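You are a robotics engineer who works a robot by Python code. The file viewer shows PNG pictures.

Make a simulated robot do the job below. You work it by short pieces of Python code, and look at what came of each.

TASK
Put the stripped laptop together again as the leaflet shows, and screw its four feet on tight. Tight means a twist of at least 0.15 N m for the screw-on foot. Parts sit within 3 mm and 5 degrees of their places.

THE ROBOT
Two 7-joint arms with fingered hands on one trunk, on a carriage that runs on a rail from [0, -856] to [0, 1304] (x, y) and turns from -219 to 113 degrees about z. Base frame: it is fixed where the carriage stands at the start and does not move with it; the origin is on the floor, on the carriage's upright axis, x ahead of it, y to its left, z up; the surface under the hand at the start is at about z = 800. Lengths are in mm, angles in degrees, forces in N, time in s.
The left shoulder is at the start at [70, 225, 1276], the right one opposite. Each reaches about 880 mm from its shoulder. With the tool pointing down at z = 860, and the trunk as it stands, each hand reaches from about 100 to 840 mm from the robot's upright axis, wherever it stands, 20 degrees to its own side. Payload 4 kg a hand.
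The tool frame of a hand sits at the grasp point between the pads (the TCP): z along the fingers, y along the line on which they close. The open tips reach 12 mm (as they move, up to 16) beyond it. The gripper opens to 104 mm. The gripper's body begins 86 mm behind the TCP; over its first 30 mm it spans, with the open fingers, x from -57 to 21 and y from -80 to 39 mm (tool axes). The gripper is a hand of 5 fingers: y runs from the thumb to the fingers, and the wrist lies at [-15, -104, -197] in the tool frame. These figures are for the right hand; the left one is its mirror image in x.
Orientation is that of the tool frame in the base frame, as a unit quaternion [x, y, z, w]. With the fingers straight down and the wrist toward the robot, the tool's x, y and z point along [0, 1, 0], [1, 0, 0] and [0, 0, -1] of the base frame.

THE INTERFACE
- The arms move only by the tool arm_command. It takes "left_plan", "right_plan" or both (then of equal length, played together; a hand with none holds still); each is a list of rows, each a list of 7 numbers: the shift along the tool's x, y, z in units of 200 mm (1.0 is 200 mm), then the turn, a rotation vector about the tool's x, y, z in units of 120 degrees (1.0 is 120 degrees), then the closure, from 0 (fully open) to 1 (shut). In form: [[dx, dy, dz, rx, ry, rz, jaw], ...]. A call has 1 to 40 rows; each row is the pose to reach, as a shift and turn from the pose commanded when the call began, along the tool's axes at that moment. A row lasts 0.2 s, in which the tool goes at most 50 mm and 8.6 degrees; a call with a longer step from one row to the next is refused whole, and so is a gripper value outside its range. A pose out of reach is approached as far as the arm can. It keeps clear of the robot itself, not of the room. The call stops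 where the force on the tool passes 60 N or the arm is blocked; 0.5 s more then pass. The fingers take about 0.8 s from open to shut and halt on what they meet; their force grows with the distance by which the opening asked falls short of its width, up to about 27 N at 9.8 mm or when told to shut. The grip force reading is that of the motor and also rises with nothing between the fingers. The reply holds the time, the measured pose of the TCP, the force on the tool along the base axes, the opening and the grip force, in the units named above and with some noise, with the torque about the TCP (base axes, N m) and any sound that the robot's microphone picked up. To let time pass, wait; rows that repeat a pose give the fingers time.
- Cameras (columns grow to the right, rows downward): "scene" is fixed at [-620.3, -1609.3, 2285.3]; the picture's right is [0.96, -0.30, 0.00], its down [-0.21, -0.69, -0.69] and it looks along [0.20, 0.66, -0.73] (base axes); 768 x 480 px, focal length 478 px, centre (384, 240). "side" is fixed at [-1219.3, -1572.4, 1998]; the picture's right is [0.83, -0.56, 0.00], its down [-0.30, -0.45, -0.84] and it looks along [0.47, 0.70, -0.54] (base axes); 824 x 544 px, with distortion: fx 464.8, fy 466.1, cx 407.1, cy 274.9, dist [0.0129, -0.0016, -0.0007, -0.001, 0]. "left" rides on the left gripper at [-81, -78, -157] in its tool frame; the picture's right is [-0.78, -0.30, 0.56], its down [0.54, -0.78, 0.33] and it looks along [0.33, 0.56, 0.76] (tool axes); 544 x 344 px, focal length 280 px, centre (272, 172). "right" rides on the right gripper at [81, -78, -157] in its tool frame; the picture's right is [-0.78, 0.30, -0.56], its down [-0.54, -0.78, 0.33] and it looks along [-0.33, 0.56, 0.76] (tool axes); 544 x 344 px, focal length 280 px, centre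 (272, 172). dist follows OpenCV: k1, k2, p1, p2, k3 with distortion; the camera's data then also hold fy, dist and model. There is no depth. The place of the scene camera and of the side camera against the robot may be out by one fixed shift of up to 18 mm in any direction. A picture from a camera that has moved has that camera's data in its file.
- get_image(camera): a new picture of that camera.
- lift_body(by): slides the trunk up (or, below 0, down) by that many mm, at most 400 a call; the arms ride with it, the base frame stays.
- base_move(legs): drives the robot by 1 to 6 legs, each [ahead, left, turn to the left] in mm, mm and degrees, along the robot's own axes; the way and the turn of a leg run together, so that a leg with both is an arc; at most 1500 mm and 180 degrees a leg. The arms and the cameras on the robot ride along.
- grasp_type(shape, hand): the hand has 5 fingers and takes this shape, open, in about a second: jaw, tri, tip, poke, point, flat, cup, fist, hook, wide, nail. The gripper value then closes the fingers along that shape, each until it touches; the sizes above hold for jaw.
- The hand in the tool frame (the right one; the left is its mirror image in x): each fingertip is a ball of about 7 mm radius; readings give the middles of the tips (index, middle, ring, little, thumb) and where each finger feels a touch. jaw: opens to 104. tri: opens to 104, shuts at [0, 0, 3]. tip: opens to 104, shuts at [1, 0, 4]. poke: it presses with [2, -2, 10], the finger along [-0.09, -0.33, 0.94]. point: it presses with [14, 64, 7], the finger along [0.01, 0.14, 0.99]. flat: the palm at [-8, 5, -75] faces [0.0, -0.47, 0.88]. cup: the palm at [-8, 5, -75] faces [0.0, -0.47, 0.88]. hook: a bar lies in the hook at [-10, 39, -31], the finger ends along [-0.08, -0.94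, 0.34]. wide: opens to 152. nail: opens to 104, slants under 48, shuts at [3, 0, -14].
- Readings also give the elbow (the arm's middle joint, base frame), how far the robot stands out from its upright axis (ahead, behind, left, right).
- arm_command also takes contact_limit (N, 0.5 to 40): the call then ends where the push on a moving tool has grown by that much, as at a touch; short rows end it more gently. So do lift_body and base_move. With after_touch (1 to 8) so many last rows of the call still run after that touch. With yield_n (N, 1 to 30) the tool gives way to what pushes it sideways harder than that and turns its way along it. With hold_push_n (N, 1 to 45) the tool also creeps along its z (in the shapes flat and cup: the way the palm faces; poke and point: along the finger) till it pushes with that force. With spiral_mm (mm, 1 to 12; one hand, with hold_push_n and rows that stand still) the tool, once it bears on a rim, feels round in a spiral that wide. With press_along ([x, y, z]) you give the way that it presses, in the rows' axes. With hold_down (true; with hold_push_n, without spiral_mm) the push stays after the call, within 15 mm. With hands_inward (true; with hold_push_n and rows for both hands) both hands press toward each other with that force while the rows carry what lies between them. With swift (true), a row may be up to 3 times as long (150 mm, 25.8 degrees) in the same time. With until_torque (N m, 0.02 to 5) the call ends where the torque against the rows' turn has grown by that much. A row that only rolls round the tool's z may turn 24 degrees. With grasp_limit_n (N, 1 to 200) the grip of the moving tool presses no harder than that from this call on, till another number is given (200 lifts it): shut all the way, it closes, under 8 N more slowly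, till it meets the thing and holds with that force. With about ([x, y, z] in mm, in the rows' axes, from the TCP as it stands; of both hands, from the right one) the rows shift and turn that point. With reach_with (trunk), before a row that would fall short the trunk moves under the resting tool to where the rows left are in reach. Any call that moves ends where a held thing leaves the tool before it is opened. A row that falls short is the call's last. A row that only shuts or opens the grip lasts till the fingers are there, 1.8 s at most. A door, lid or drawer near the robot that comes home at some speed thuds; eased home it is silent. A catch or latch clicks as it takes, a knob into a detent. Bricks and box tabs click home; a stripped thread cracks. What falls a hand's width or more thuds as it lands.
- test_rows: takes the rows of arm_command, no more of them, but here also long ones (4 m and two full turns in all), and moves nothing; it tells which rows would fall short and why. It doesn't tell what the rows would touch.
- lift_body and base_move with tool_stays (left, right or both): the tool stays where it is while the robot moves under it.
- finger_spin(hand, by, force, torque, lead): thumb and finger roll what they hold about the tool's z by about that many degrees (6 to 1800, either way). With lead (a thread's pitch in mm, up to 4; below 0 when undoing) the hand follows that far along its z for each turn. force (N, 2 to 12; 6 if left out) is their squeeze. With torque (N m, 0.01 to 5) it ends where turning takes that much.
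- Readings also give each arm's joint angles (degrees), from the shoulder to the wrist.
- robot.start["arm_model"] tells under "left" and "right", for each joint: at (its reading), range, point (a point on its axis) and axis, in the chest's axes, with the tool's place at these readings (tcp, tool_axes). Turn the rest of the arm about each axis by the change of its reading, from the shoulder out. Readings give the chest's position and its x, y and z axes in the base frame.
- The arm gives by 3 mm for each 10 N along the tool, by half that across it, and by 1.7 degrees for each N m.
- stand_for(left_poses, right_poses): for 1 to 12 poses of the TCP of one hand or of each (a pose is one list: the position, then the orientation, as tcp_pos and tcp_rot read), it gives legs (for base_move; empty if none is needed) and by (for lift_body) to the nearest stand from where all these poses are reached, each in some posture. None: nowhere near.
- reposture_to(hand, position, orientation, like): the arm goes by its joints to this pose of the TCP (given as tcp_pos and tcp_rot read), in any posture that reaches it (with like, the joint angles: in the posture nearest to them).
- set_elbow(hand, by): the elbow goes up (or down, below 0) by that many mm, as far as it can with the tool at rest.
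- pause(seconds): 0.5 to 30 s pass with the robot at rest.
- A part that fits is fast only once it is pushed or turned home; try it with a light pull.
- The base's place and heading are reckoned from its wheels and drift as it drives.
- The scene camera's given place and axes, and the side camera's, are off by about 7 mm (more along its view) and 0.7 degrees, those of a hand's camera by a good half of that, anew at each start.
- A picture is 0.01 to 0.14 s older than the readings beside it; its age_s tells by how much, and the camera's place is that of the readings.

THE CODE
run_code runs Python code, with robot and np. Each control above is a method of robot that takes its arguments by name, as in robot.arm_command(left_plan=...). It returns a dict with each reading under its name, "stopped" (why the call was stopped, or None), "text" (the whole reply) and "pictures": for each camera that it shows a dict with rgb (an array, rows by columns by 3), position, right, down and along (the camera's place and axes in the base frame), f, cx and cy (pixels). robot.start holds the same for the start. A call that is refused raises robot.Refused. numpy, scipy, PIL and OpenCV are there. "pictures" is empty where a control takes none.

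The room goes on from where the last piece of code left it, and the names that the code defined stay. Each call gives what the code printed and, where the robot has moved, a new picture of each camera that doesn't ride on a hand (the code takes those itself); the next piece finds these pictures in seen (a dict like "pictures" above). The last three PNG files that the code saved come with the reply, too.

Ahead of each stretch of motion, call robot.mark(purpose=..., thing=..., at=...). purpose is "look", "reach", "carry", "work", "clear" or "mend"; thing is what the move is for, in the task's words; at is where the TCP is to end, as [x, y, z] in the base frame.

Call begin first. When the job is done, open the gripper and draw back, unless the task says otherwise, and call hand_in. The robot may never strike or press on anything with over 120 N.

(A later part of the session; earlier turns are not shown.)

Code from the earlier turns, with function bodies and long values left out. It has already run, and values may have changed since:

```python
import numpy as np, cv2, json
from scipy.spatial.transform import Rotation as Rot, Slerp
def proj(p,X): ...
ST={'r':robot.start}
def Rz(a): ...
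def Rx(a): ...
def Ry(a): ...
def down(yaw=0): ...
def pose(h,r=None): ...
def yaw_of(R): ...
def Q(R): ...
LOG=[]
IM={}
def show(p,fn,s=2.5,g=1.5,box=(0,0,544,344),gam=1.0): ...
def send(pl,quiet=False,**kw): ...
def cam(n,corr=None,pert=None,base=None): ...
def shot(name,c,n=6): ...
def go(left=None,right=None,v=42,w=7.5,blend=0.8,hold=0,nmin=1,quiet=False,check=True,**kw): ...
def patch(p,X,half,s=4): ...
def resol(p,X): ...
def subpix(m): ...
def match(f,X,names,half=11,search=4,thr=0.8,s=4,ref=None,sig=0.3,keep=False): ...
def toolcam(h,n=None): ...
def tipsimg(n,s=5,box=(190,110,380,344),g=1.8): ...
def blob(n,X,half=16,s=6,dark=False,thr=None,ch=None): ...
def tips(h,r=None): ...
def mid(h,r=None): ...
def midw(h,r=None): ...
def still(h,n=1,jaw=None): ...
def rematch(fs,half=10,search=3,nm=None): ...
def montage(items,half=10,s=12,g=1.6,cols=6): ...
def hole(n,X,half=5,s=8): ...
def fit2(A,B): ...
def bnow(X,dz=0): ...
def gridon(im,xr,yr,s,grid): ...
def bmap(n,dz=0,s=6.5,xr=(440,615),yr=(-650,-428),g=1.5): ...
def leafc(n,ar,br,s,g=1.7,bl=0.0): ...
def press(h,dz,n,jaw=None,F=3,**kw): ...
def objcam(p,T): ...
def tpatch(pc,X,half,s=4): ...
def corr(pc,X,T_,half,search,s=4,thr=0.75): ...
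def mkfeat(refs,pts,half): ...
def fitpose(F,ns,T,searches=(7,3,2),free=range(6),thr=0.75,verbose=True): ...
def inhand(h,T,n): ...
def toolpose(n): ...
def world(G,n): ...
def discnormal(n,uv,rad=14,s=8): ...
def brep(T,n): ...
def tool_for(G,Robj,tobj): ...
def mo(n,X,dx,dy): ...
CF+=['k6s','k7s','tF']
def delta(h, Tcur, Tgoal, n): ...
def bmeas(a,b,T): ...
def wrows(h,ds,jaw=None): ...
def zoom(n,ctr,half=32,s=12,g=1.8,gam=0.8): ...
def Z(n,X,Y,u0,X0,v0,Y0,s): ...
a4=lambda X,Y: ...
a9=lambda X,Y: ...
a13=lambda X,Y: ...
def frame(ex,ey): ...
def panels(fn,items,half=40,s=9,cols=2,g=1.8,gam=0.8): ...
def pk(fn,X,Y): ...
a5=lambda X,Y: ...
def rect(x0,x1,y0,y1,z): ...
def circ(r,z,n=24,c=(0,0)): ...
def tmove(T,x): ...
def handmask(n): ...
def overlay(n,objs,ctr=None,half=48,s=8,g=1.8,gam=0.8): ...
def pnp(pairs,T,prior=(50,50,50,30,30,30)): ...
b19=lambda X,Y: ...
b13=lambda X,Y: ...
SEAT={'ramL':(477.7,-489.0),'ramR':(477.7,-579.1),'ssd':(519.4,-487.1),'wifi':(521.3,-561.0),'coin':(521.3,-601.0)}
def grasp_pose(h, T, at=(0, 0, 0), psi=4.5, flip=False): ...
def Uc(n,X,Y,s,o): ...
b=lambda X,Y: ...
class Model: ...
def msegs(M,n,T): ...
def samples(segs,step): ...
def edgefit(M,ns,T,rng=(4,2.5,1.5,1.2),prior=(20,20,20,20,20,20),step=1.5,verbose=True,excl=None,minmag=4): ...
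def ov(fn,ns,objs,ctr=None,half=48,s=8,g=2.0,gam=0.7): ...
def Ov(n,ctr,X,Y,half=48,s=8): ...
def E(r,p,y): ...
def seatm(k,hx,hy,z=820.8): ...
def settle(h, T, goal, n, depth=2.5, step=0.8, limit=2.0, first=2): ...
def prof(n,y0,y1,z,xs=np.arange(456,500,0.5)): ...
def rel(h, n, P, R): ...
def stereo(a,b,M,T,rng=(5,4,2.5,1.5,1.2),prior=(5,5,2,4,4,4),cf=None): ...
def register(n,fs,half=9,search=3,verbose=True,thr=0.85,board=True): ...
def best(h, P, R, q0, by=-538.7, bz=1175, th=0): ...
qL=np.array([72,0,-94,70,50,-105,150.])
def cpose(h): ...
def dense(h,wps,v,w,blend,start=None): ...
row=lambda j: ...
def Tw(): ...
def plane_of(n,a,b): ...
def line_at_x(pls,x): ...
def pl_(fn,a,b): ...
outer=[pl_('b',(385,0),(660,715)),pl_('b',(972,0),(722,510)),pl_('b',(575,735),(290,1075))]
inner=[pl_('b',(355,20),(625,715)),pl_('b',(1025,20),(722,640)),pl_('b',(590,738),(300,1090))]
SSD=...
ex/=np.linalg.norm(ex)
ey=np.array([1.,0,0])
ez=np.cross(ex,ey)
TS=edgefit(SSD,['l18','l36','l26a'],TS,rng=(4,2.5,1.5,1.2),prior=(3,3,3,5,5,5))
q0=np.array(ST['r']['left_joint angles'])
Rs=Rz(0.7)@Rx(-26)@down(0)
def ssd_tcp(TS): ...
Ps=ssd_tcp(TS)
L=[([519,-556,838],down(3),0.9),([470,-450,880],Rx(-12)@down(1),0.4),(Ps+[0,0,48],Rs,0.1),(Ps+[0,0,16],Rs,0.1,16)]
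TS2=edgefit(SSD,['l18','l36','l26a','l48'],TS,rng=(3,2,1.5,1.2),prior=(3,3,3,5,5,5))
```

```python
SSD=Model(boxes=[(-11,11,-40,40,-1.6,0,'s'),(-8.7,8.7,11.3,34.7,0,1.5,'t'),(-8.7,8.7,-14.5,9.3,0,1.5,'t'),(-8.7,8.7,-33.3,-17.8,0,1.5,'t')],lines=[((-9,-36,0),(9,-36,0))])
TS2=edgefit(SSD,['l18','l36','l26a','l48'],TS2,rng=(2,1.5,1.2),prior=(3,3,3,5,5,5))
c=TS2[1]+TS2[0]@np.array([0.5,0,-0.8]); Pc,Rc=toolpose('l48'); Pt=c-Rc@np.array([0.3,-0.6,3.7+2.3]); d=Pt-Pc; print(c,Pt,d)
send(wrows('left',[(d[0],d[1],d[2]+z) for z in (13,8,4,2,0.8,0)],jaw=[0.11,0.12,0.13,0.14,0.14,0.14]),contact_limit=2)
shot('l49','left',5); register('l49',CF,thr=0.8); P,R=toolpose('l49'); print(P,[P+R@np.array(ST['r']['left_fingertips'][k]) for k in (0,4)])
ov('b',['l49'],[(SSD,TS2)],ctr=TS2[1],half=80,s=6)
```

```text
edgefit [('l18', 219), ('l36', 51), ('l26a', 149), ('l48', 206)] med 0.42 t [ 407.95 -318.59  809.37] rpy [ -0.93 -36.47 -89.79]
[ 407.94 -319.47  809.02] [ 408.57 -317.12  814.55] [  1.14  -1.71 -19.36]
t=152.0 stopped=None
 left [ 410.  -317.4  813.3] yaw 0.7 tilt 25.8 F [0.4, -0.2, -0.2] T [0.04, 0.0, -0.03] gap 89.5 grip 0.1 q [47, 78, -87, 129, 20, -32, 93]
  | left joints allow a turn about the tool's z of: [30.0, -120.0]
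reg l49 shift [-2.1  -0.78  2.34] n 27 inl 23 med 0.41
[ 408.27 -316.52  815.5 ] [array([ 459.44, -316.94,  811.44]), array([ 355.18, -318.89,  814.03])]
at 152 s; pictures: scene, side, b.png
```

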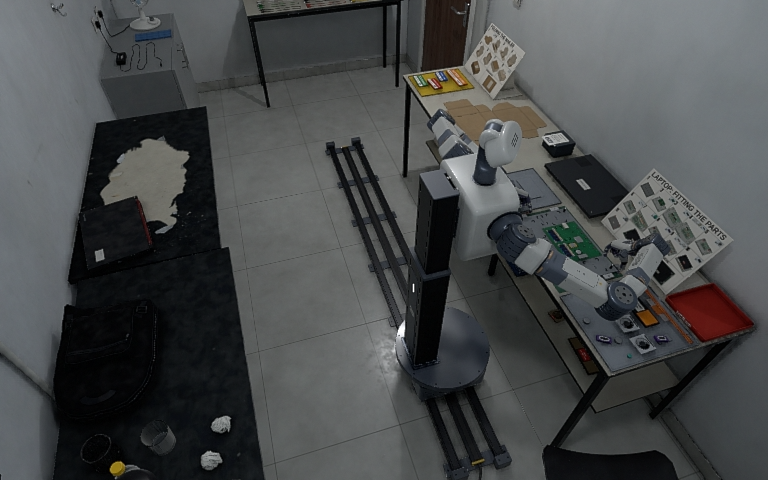

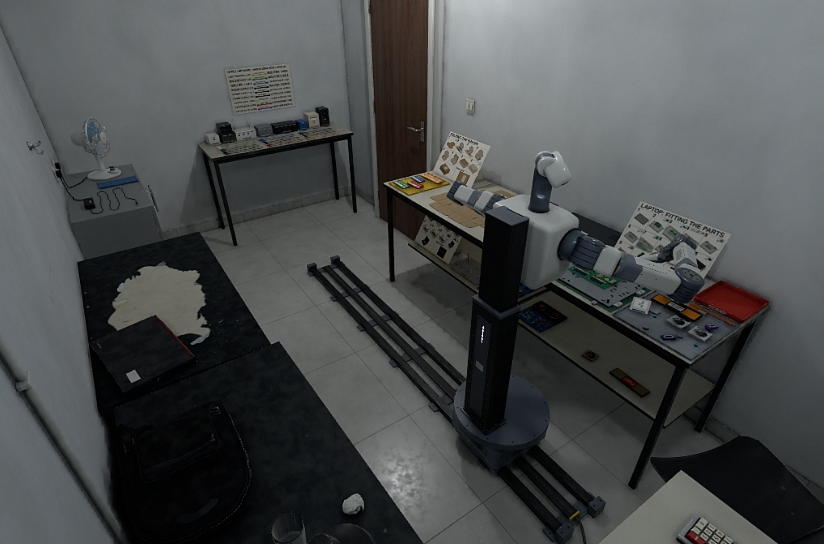

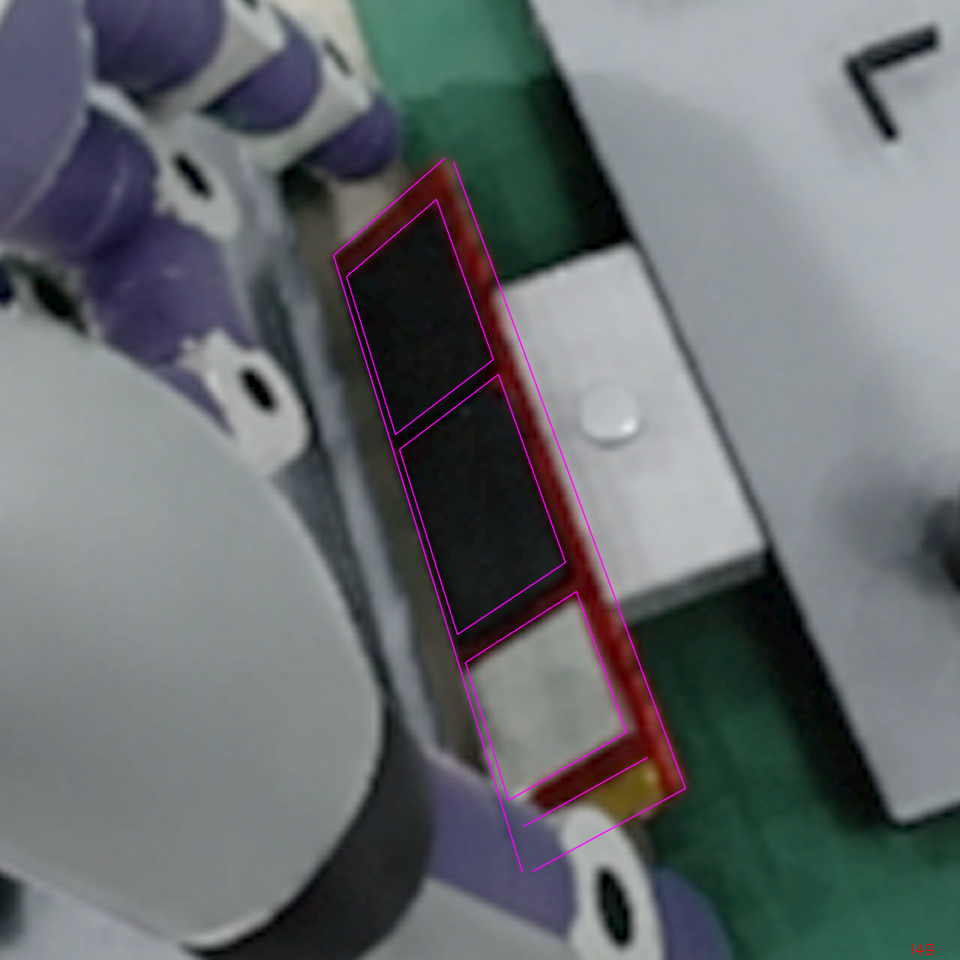

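```python
send(wrows('left',[(0.3,-0.5,-1.0),(0.3,-0.8,-1.9)],jaw=[0.15,0.16]),contact_limit=1.5,quiet=True); print(ST['r']['stopped'])
send(still('left',4,1.0),grasp_limit_n=5)
shot('l50','left',5); register('l50',CF,thr=0.8); P,R=toolpose('l50'); print(P,ST['r']['left_fingertips'])
TS3=edgefit(SSD,['l50'],TS2,rng=(3,2,1.5,1.2),prior=(3,2,1,3,5,3))
ov('b',['l50'],[(SSD,TS3)],ctr=TS2[1],half=80,s=6); print(inhand('left',TS3,'l50')[1])
```

```text
stopped in row 2 (left hand): the force on the tool changed by as much as was asked; the commanded pose now lies on the row's line, as far along as the tool got
t=154.5 stopped=None
 left [ 410.4 -318.5  811.3] yaw 0.9 tilt 25.7 F [0.2, 0.2, 1.2] T [0.0, -0.05, 0.05] gap 73.8 grip 5.1 q [47, 78, -87, 129, 19, -32, 93]
  | left_mean force: [0.12, 0.29, 1.31]
  | left_touch: [[1.0, 41.2, 5.3], -, -, -, [0.4, -40.8, 2.5]]
  | right_mean force: [0.11, 0.06, 0.05]
  | left joints allow a turn about the tool's z of: [30.0, -120.0]
reg l50 shift [-1.32  0.03  2.58] n 31 inl 26 med 0.38
[ 408.71 -317.39  814.67] [[-1.2, 43.8, 3.7], [9.6, -3.5, -51.9], [25.0, -7.7, -60.2], [35.7, -7.7, -65.7], [-0.4, -46.6, 3.3]]
edgefit [('l50', 197)] med 0.42 t [ 408.69 -317.72  809.48] rpy [ -0.13 -37.6  -89.93]
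[1.95 0.03 4.82]
at 155 s; pictures: scene, side, b.png
```

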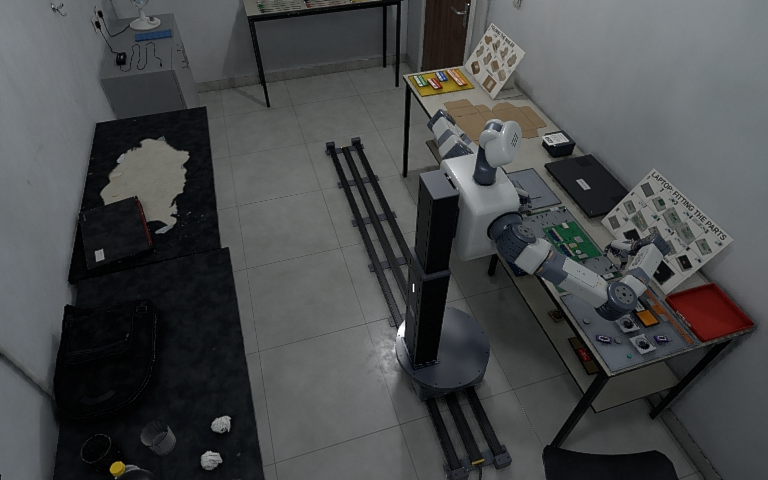

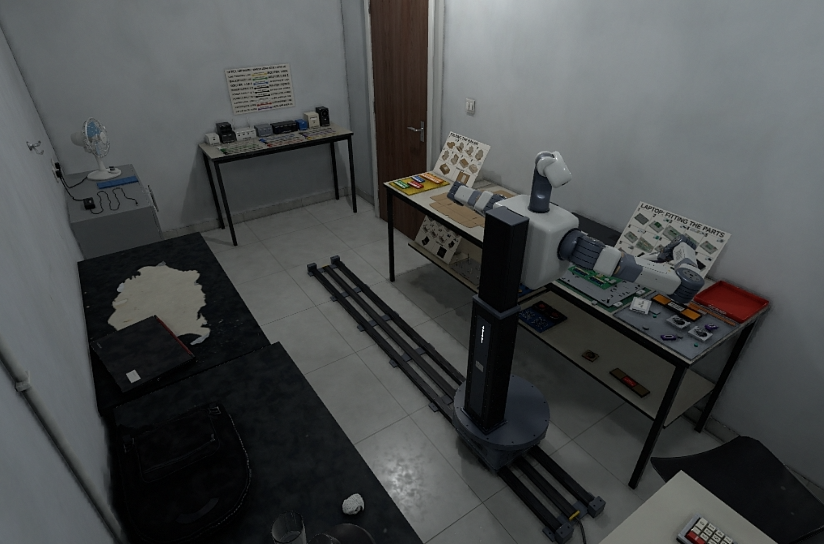

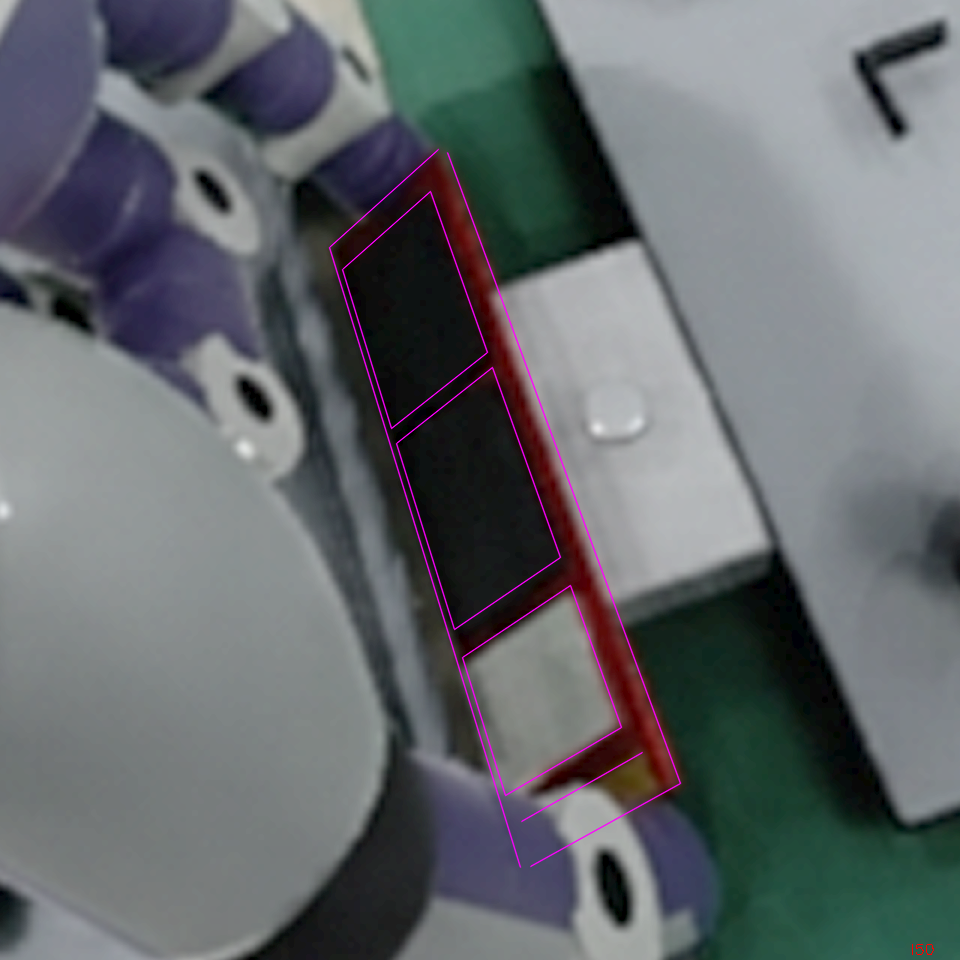

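```python
GS=inhand('left',TS3,'l50'); GS=(GS[0],np.array([1.2,0,3.6]))
Pg,Rg=tool_for(GS,Rz(0.15),np.r_[SEAT['ssd'],831.5]); print(Pg,yaw_of(Rg),Rg[:,2])
P0,R0=pose('left')
Rm=Slerp([0,1],Rot.from_matrix([R0,Rg]))(0.5).as_matrix()
L=[(P0+[0,-1,10],R0,1.0,9),(P0+[0,-3,40],R0,1.0,20),([470,-410,872],Rm,1.0),(Pg+[0,3,22],Rg,1.0),(Pg,Rg,1.0,12)]
robot.mark(purpose='carry',thing='SSD',at=Pg.tolist())
go(left=L,hold=1)
shot('l51','left',5); shot('r37','right',5); register('r37',CF); register('l51',CF,thr=0.8)
print(world(GS,'l51')[1]); T=edgefit(SSD,['l51'],world(GS,'l51'),rng=(4,2.5,1.5,1.2),prior=(3,3,1,2,6,4))
ov('a',['l51','r37'],[(SSD,T),seatm('ssd',11.7,40.7)],ctr=T[1],half=75,s=5); show(IM['l51'],'b.png',s=2.5,g=1.7,gam=0.8)
```

```text
[ 521.32 -487.07  834.77] 91.10695296167009 [-0.21 -0.   -0.98]
t=159.1 stopped=None
 left [ 520.2 -486.4  833.8] yaw 91.0 tilt 12.1 F [0.5, 0.4, 0.5] T [0.04, 0.03, -0.01] gap 72.0 grip 5.3 q [81, 2, -105, 66, 82, -111, 153]
  | left_touch: [[-0.5, 40.4, 4.5], -, -, -, [-0.2, -40.1, 2.3]]
  | left joints allow a turn about the tool's z of: [300.0, -30.0]
reg r37 shift [-0.28  0.82 -0.53] n 24 inl 22 med 0.15
reg l51 shift [ 0.14 -0.26  0.64] n 10 inl 9 med 0.26
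[ 518.94 -485.87  831.76]
edgefit [('l51', 214)] med 0.28 t [ 517.83 -487.36  832.2 ] rpy [-0.18  1.09  0.5 ]
at 159 s; pictures: scene, side, a.png, b.png
```

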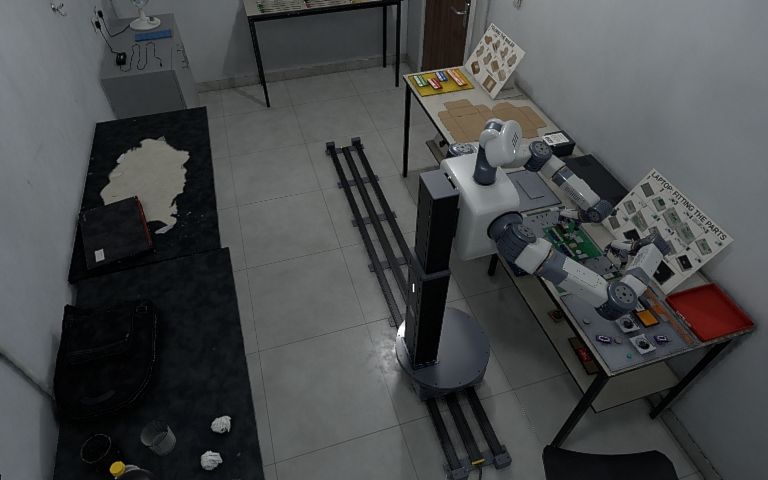

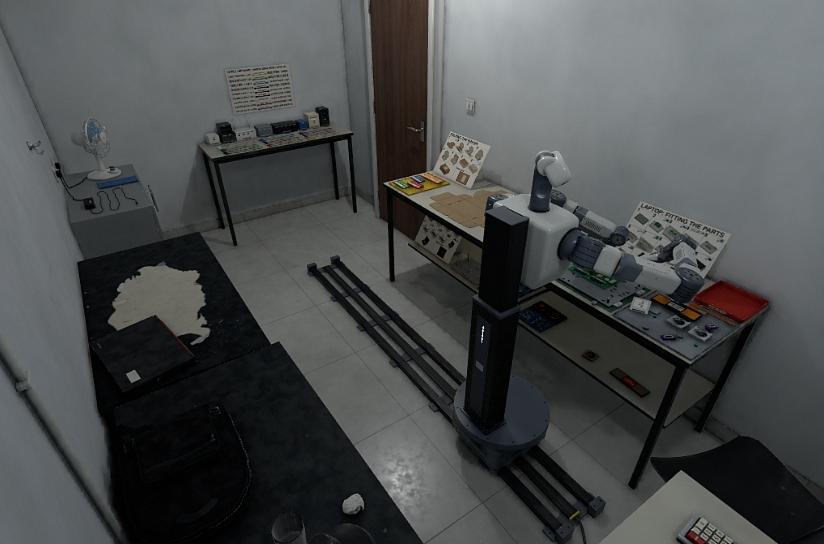

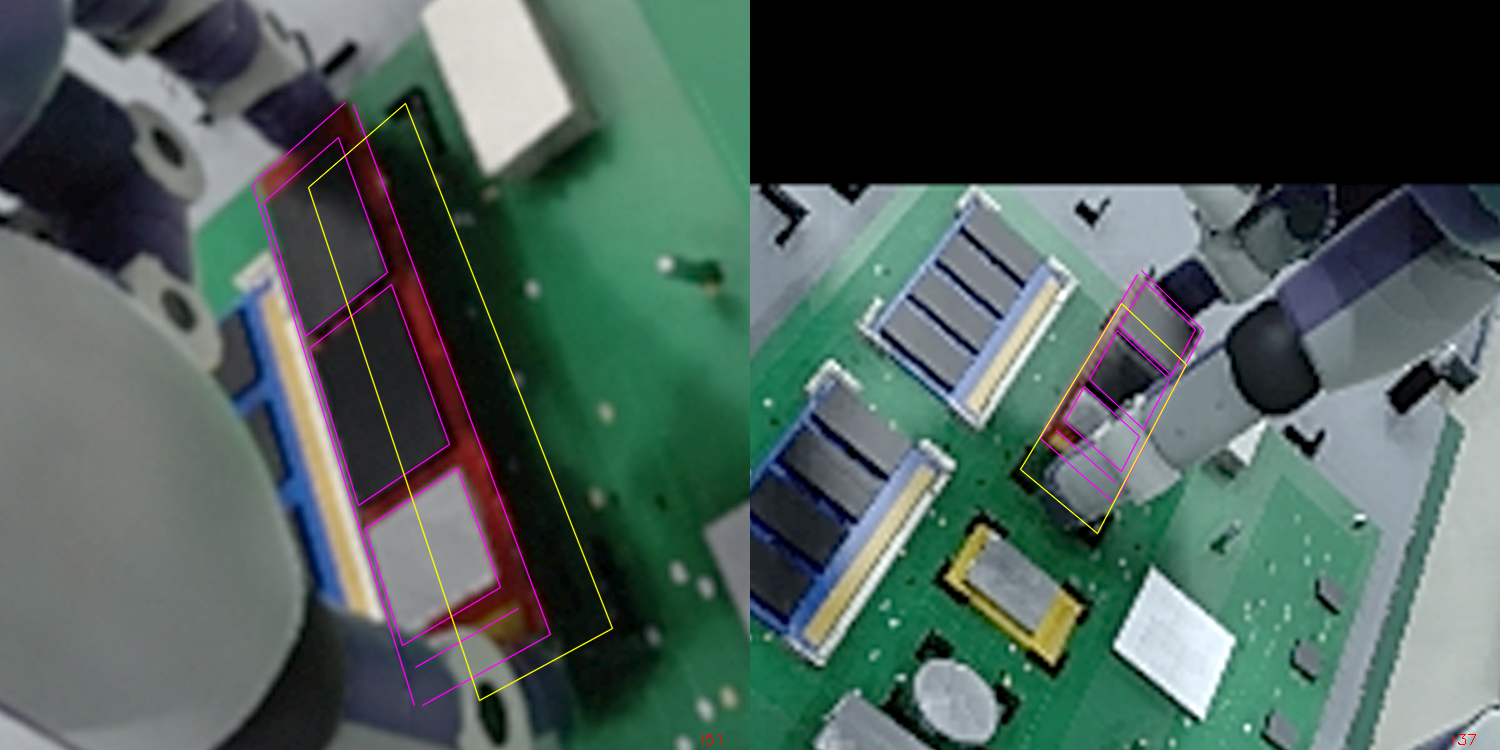

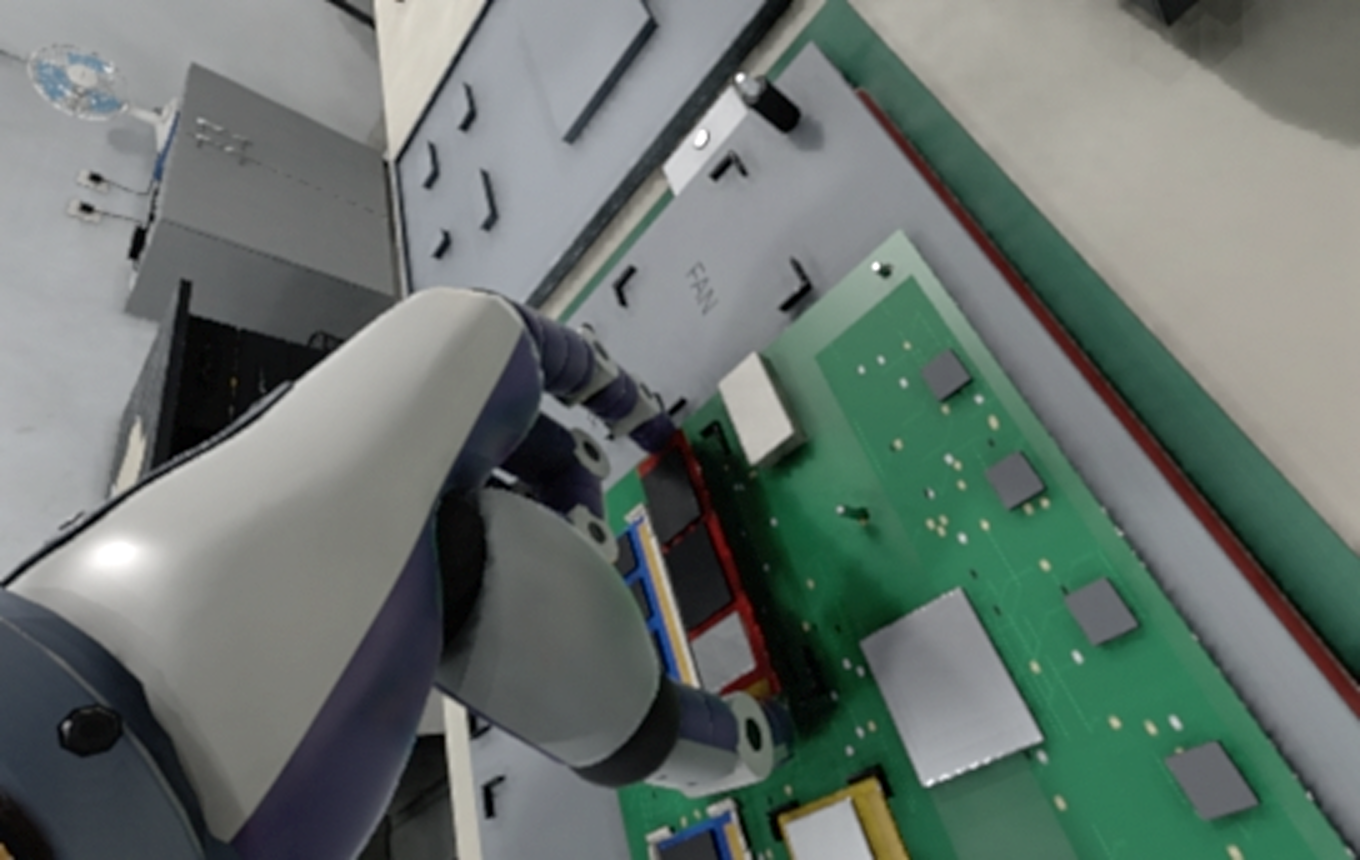

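```python
def exr(n,uv):
    if not n.startswith('r'): return np.zeros(len(uv),bool)
    c=cam(n); a=proj(c,Tex[1]+Tex[0]@np.array([-5,-40,0.])); b=proj(c,Tex[1]+Tex[0]@np.array([9,14,0.])); d=b-a
    return (d[0]*(uv[:,1]-a[1])-d[1]*(uv[:,0]-a[0]))>0
Tex=T
T2=edgefit(SSD,['l51','r37'],T,rng=(2.5,1.5,1.2),prior=(3,3,2,2,6,4),excl=exr)
ov('a',['r37'],[(SSD,T2),seatm('ssd',11.7,40.7)],ctr=T2[1]+[0,-8,0],half=36,s=14)
ov('b',['l51'],[(SSD,T2),seatm('ssd',11.7,40.7)],ctr=T2[1],half=70,s=8,g=3.0,gam=0.6)
```

```text
edgefit [('l51', 213), ('r37', 161)] med 0.28 t [ 517.66 -487.3   832.03] rpy [-0.41  0.9   0.81]
at 159 s; pictures: a.png, b.png
```

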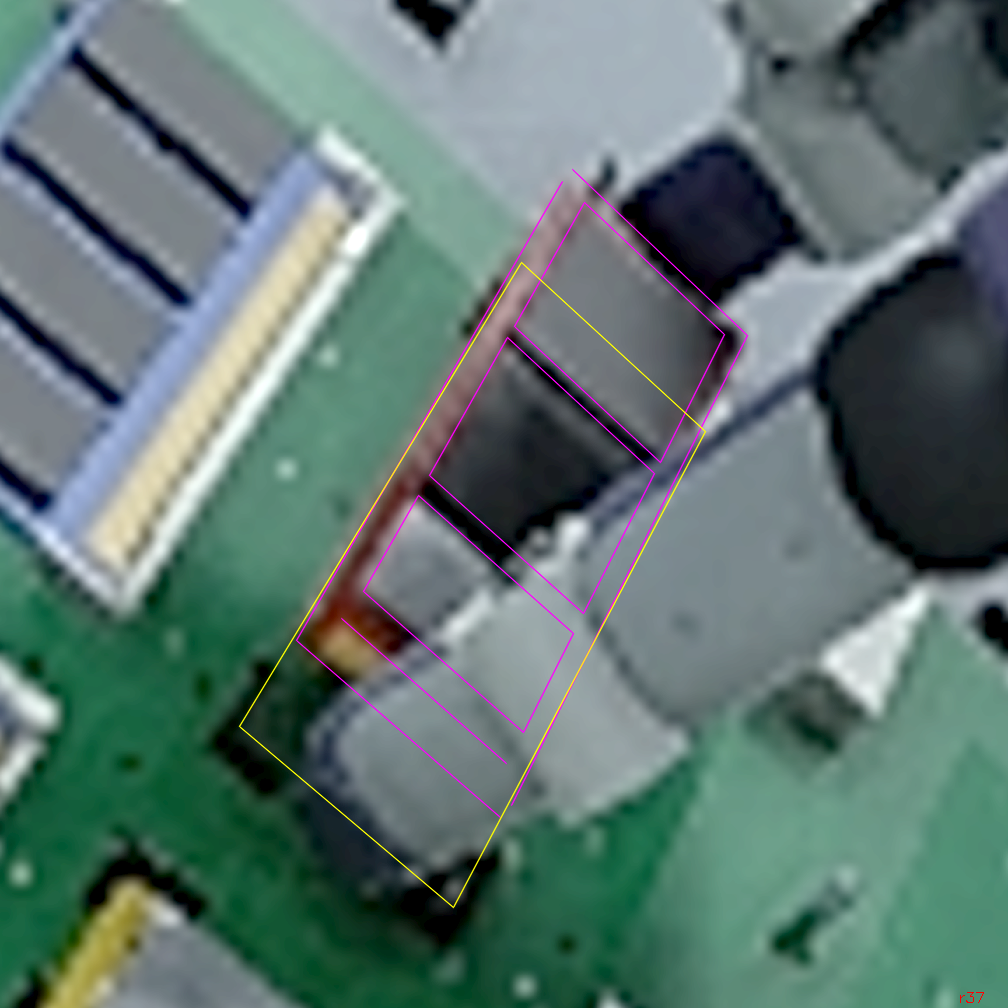

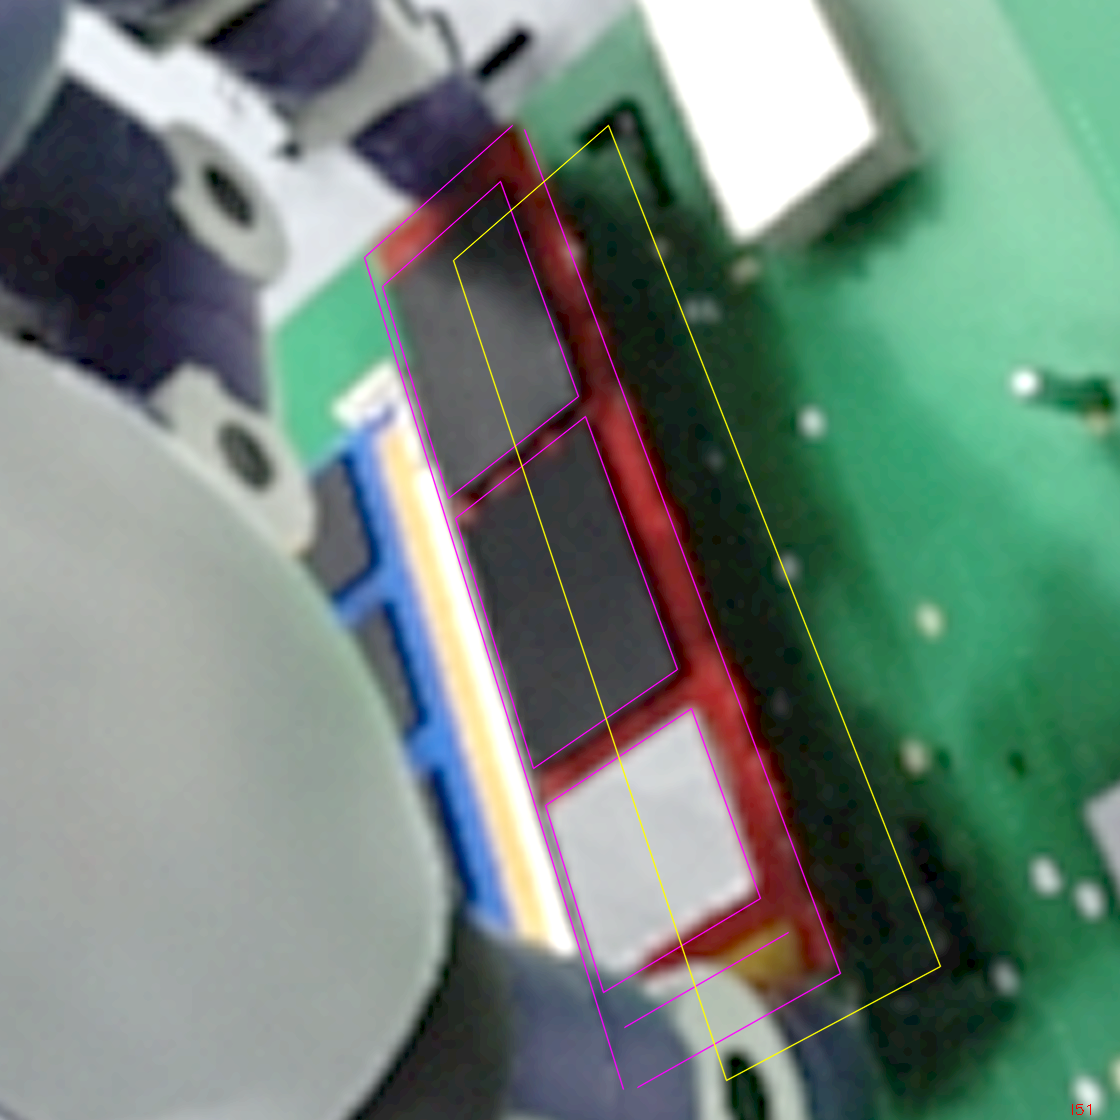

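```python
settle('left',T2,(E(0,0.5,0.15),np.array([519.4,-487.1,825])),'l51',depth=2.5,step=1.1,limit=2)
GS=inhand('left',T2,'l51')
shot('l52','left',5); shot('r38','right',5); register('r38',CF); register('l52',CF,thr=0.8)
Tex=world(GS,'l52'); print(Tex[1]); T2=edgefit(SSD,['l52','r38'],Tex,rng=(2.5,1.5,1.2),prior=(3,3,2,2,6,4),excl=exr)
ov('a',['r38'],[(SSD,T2),seatm('ssd',11.7,40.7)],ctr=T2[1]+[0,-8,0],half=36,s=14)
ov('b',['l52'],[(SSD,T2),seatm('ssd',11.7,40.7)],ctr=T2[1],half=70,s=8,g=3.0,gam=0.6)
```

```text
t=161.3 stopped=stopped in row 8 (left hand): the force on the tool changed by as much as was asked; the commanded pose now lies on the row's line, as far along as the tool got
 left [ 522.8 -487.6  829.4] yaw 90.5 tilt 11.9 F [0.8, 0.3, 0.3] T [-0.01, 0.0, -0.01] gap 72.0 grip 5.0 q [82, 1, -108, 66, 85, -109, 152]
  | left_touch: [[-0.2, 39.2, 3.5], -, -, -, [-0.4, -41.5, 2.8]]
  | left joints allow a turn about the tool's z of: [140.0, -30.0]
  | stopped in row 8 (left hand): the force on the tool changed by as much as was asked; the commanded pose now lies on the row's line, as far along as the tool got
reg r38 shift [-0.32  0.94 -0.49] n 23 inl 21 med 0.12
reg l52 shift [0.29 0.43 0.79] n 12 inl 10 med 0.34
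[ 518.99 -487.41  826.61]
edgefit [('l52', 208), ('r38', 161)] med 0.25 t [ 519.04 -487.16  826.31] rpy [ 0.03 -2.99 -0.14]
at 161 s; pictures: scene, side, a.png, b.png
```

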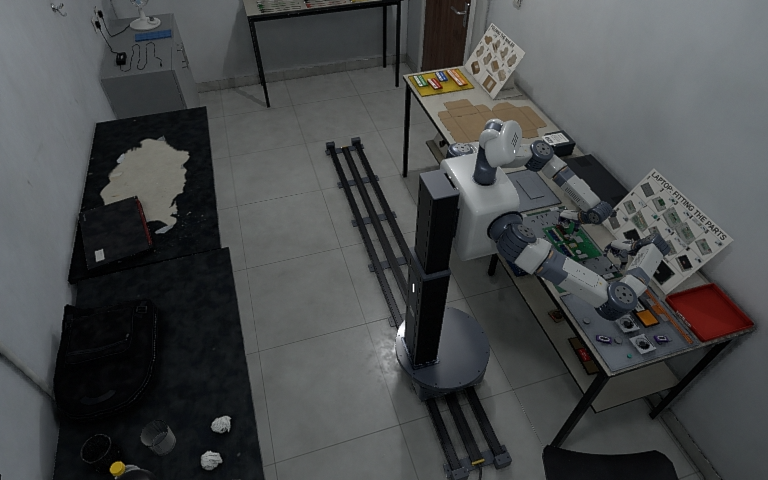

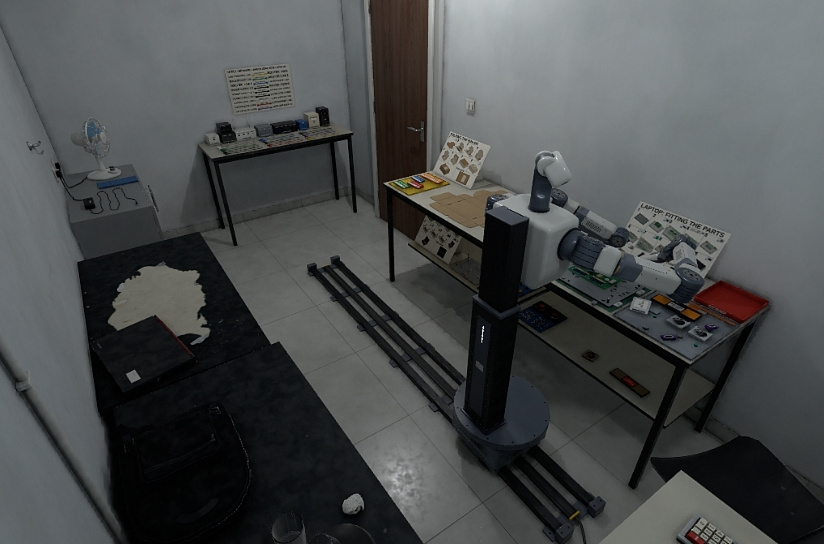

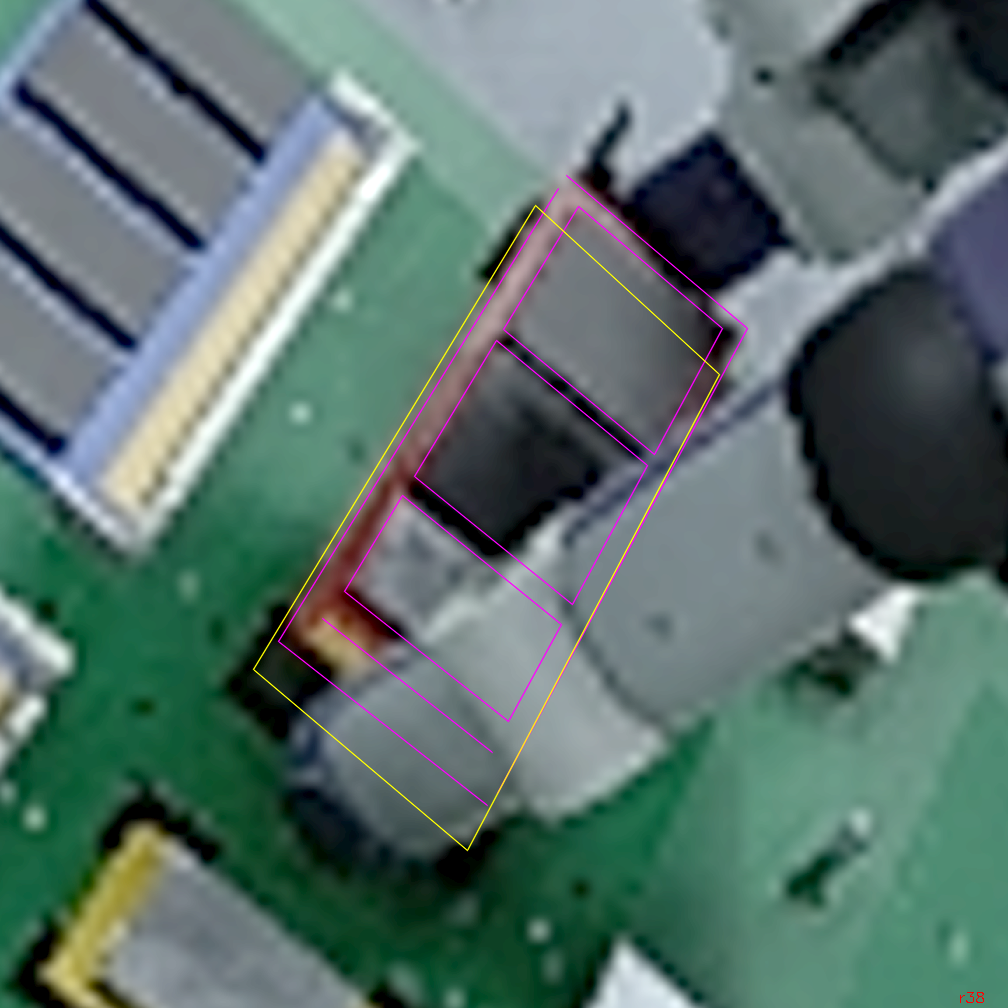

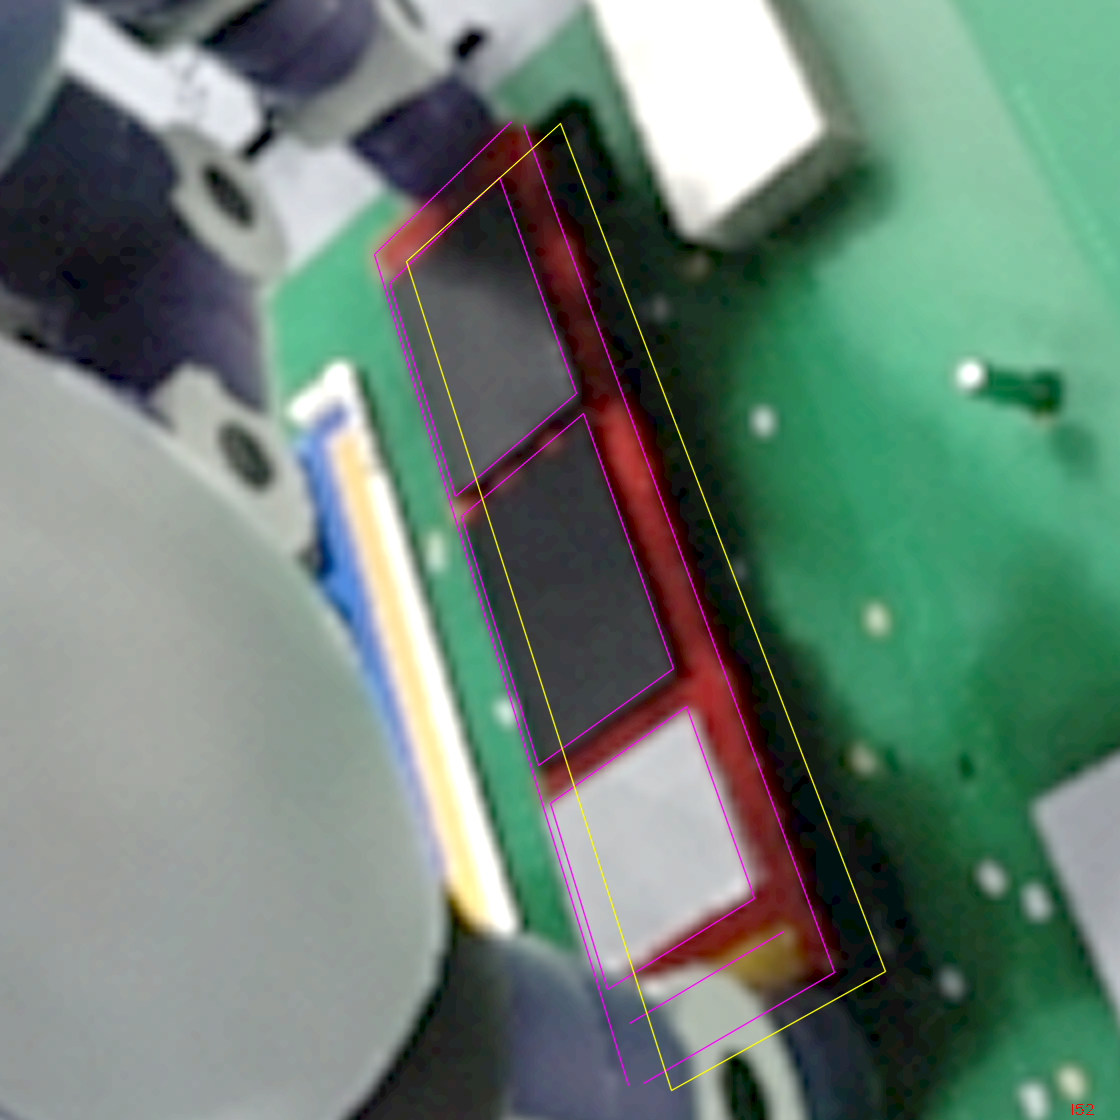

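```python
robot.mark(purpose='clear',thing='SSD',at=[522,-487,838])
send(wrows('left',[(0.3,0,0),(0.3,0,0),(0.3,0,0.3),(0.3,0,8)],jaw=[1.0,0.15,0.15,0.17]),quiet=True)
shot('l53','left',5); shot('r39','right',5); register('r39',CF); register('l53',CF,thr=0.8)
Tex=(Rz(0.15),np.array([519.4,-487.1,821.2])); T2=edgefit(SSD,['l53','r39'],Tex,rng=(4,2.5,1.5,1.2),prior=(3,3,2,3,8,4),excl=exr)
ov('a',['r39'],[(SSD,T2)],ctr=T2[1]+[0,-8,0],half=36,s=14)
ov('b',['l53'],[(SSD,T2)],ctr=T2[1],half=70,s=8,g=3.0,gam=0.6)
```

```text
reg r39 shift [-0.38  0.81 -0.46] n 21 inl 20 med 0.12
reg l53 shift [-0.35 -0.15  1.  ] n 15 inl 11 med 0.42
edgefit [('l53', 246), ('r39', 160)] med 0.24 t [ 519.41 -486.48  819.99] rpy [-0.29 -1.95 -0.14]
at 163 s; pictures: scene, side, a.png, b.png
```

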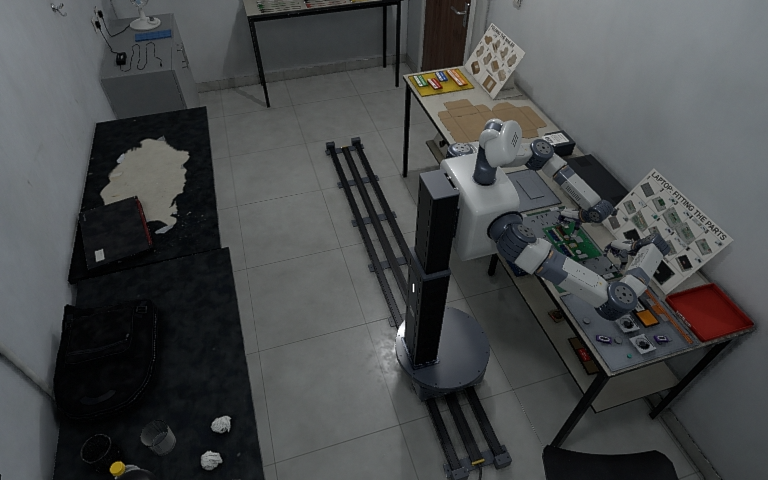

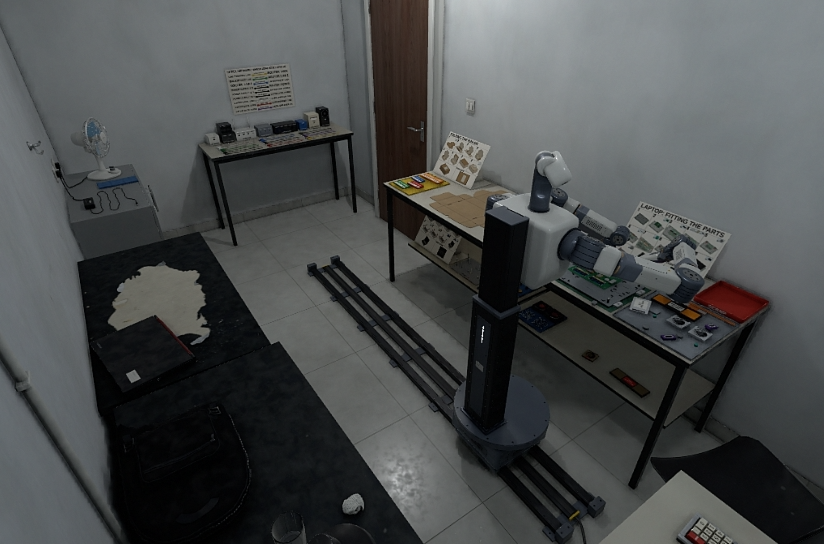

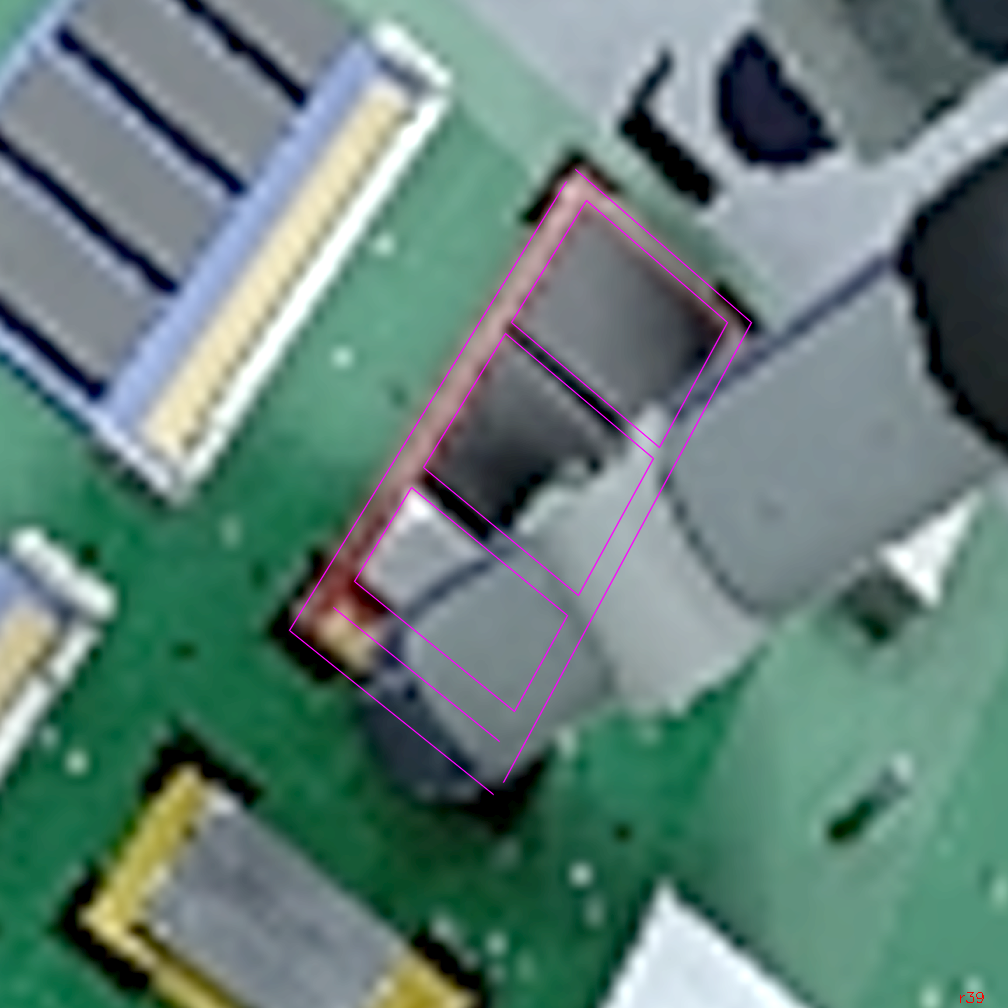

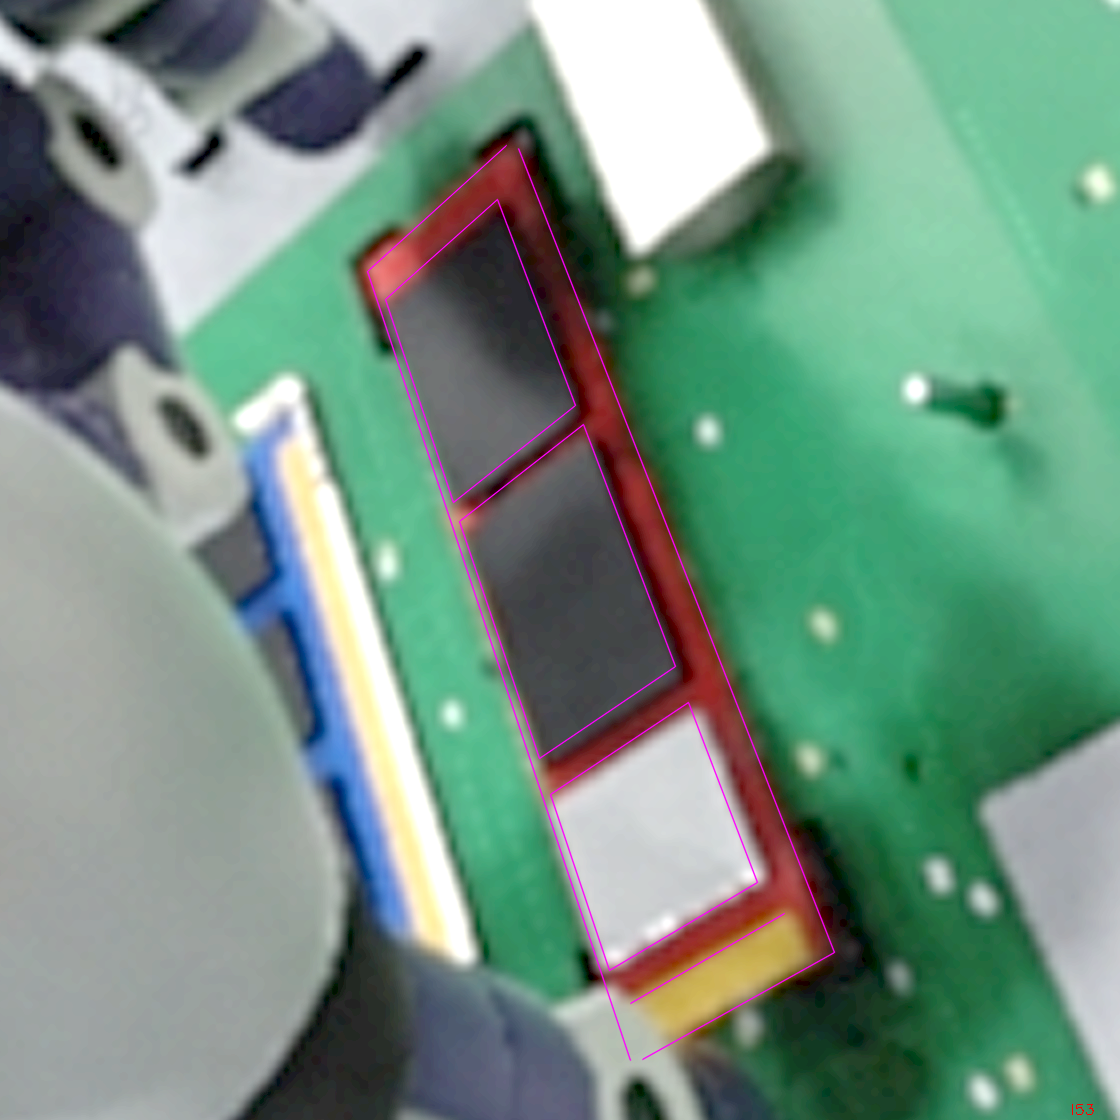

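```python
robot.mark(purpose='work',thing='SSD',at=[521,-487,830])
send(wrows('left',[(-0.6,0,0.5),(-1,0,-0.5),(-1,0,-2.5)]+[(-1,0,-z) for z in (4,5.2,6.4,7.6,8.8,10,11.2)],jaw=[0.4]+[0.52]*9),contact_limit=7)
```

```text
t=166.1 stopped=None
 left [ 521.1 -486.8  826.5] yaw 90.5 tilt 11.9 F [0.4, -0.6, 0.8] T [0.02, 0.02, 0.0] gap 49.5 grip 0.2 q [82, 1, -108, 65, 84, -109, 152]
  | left joints allow a turn about the tool's z of: [140.0, -30.0]
at 166 s; pictures: scene, side
```

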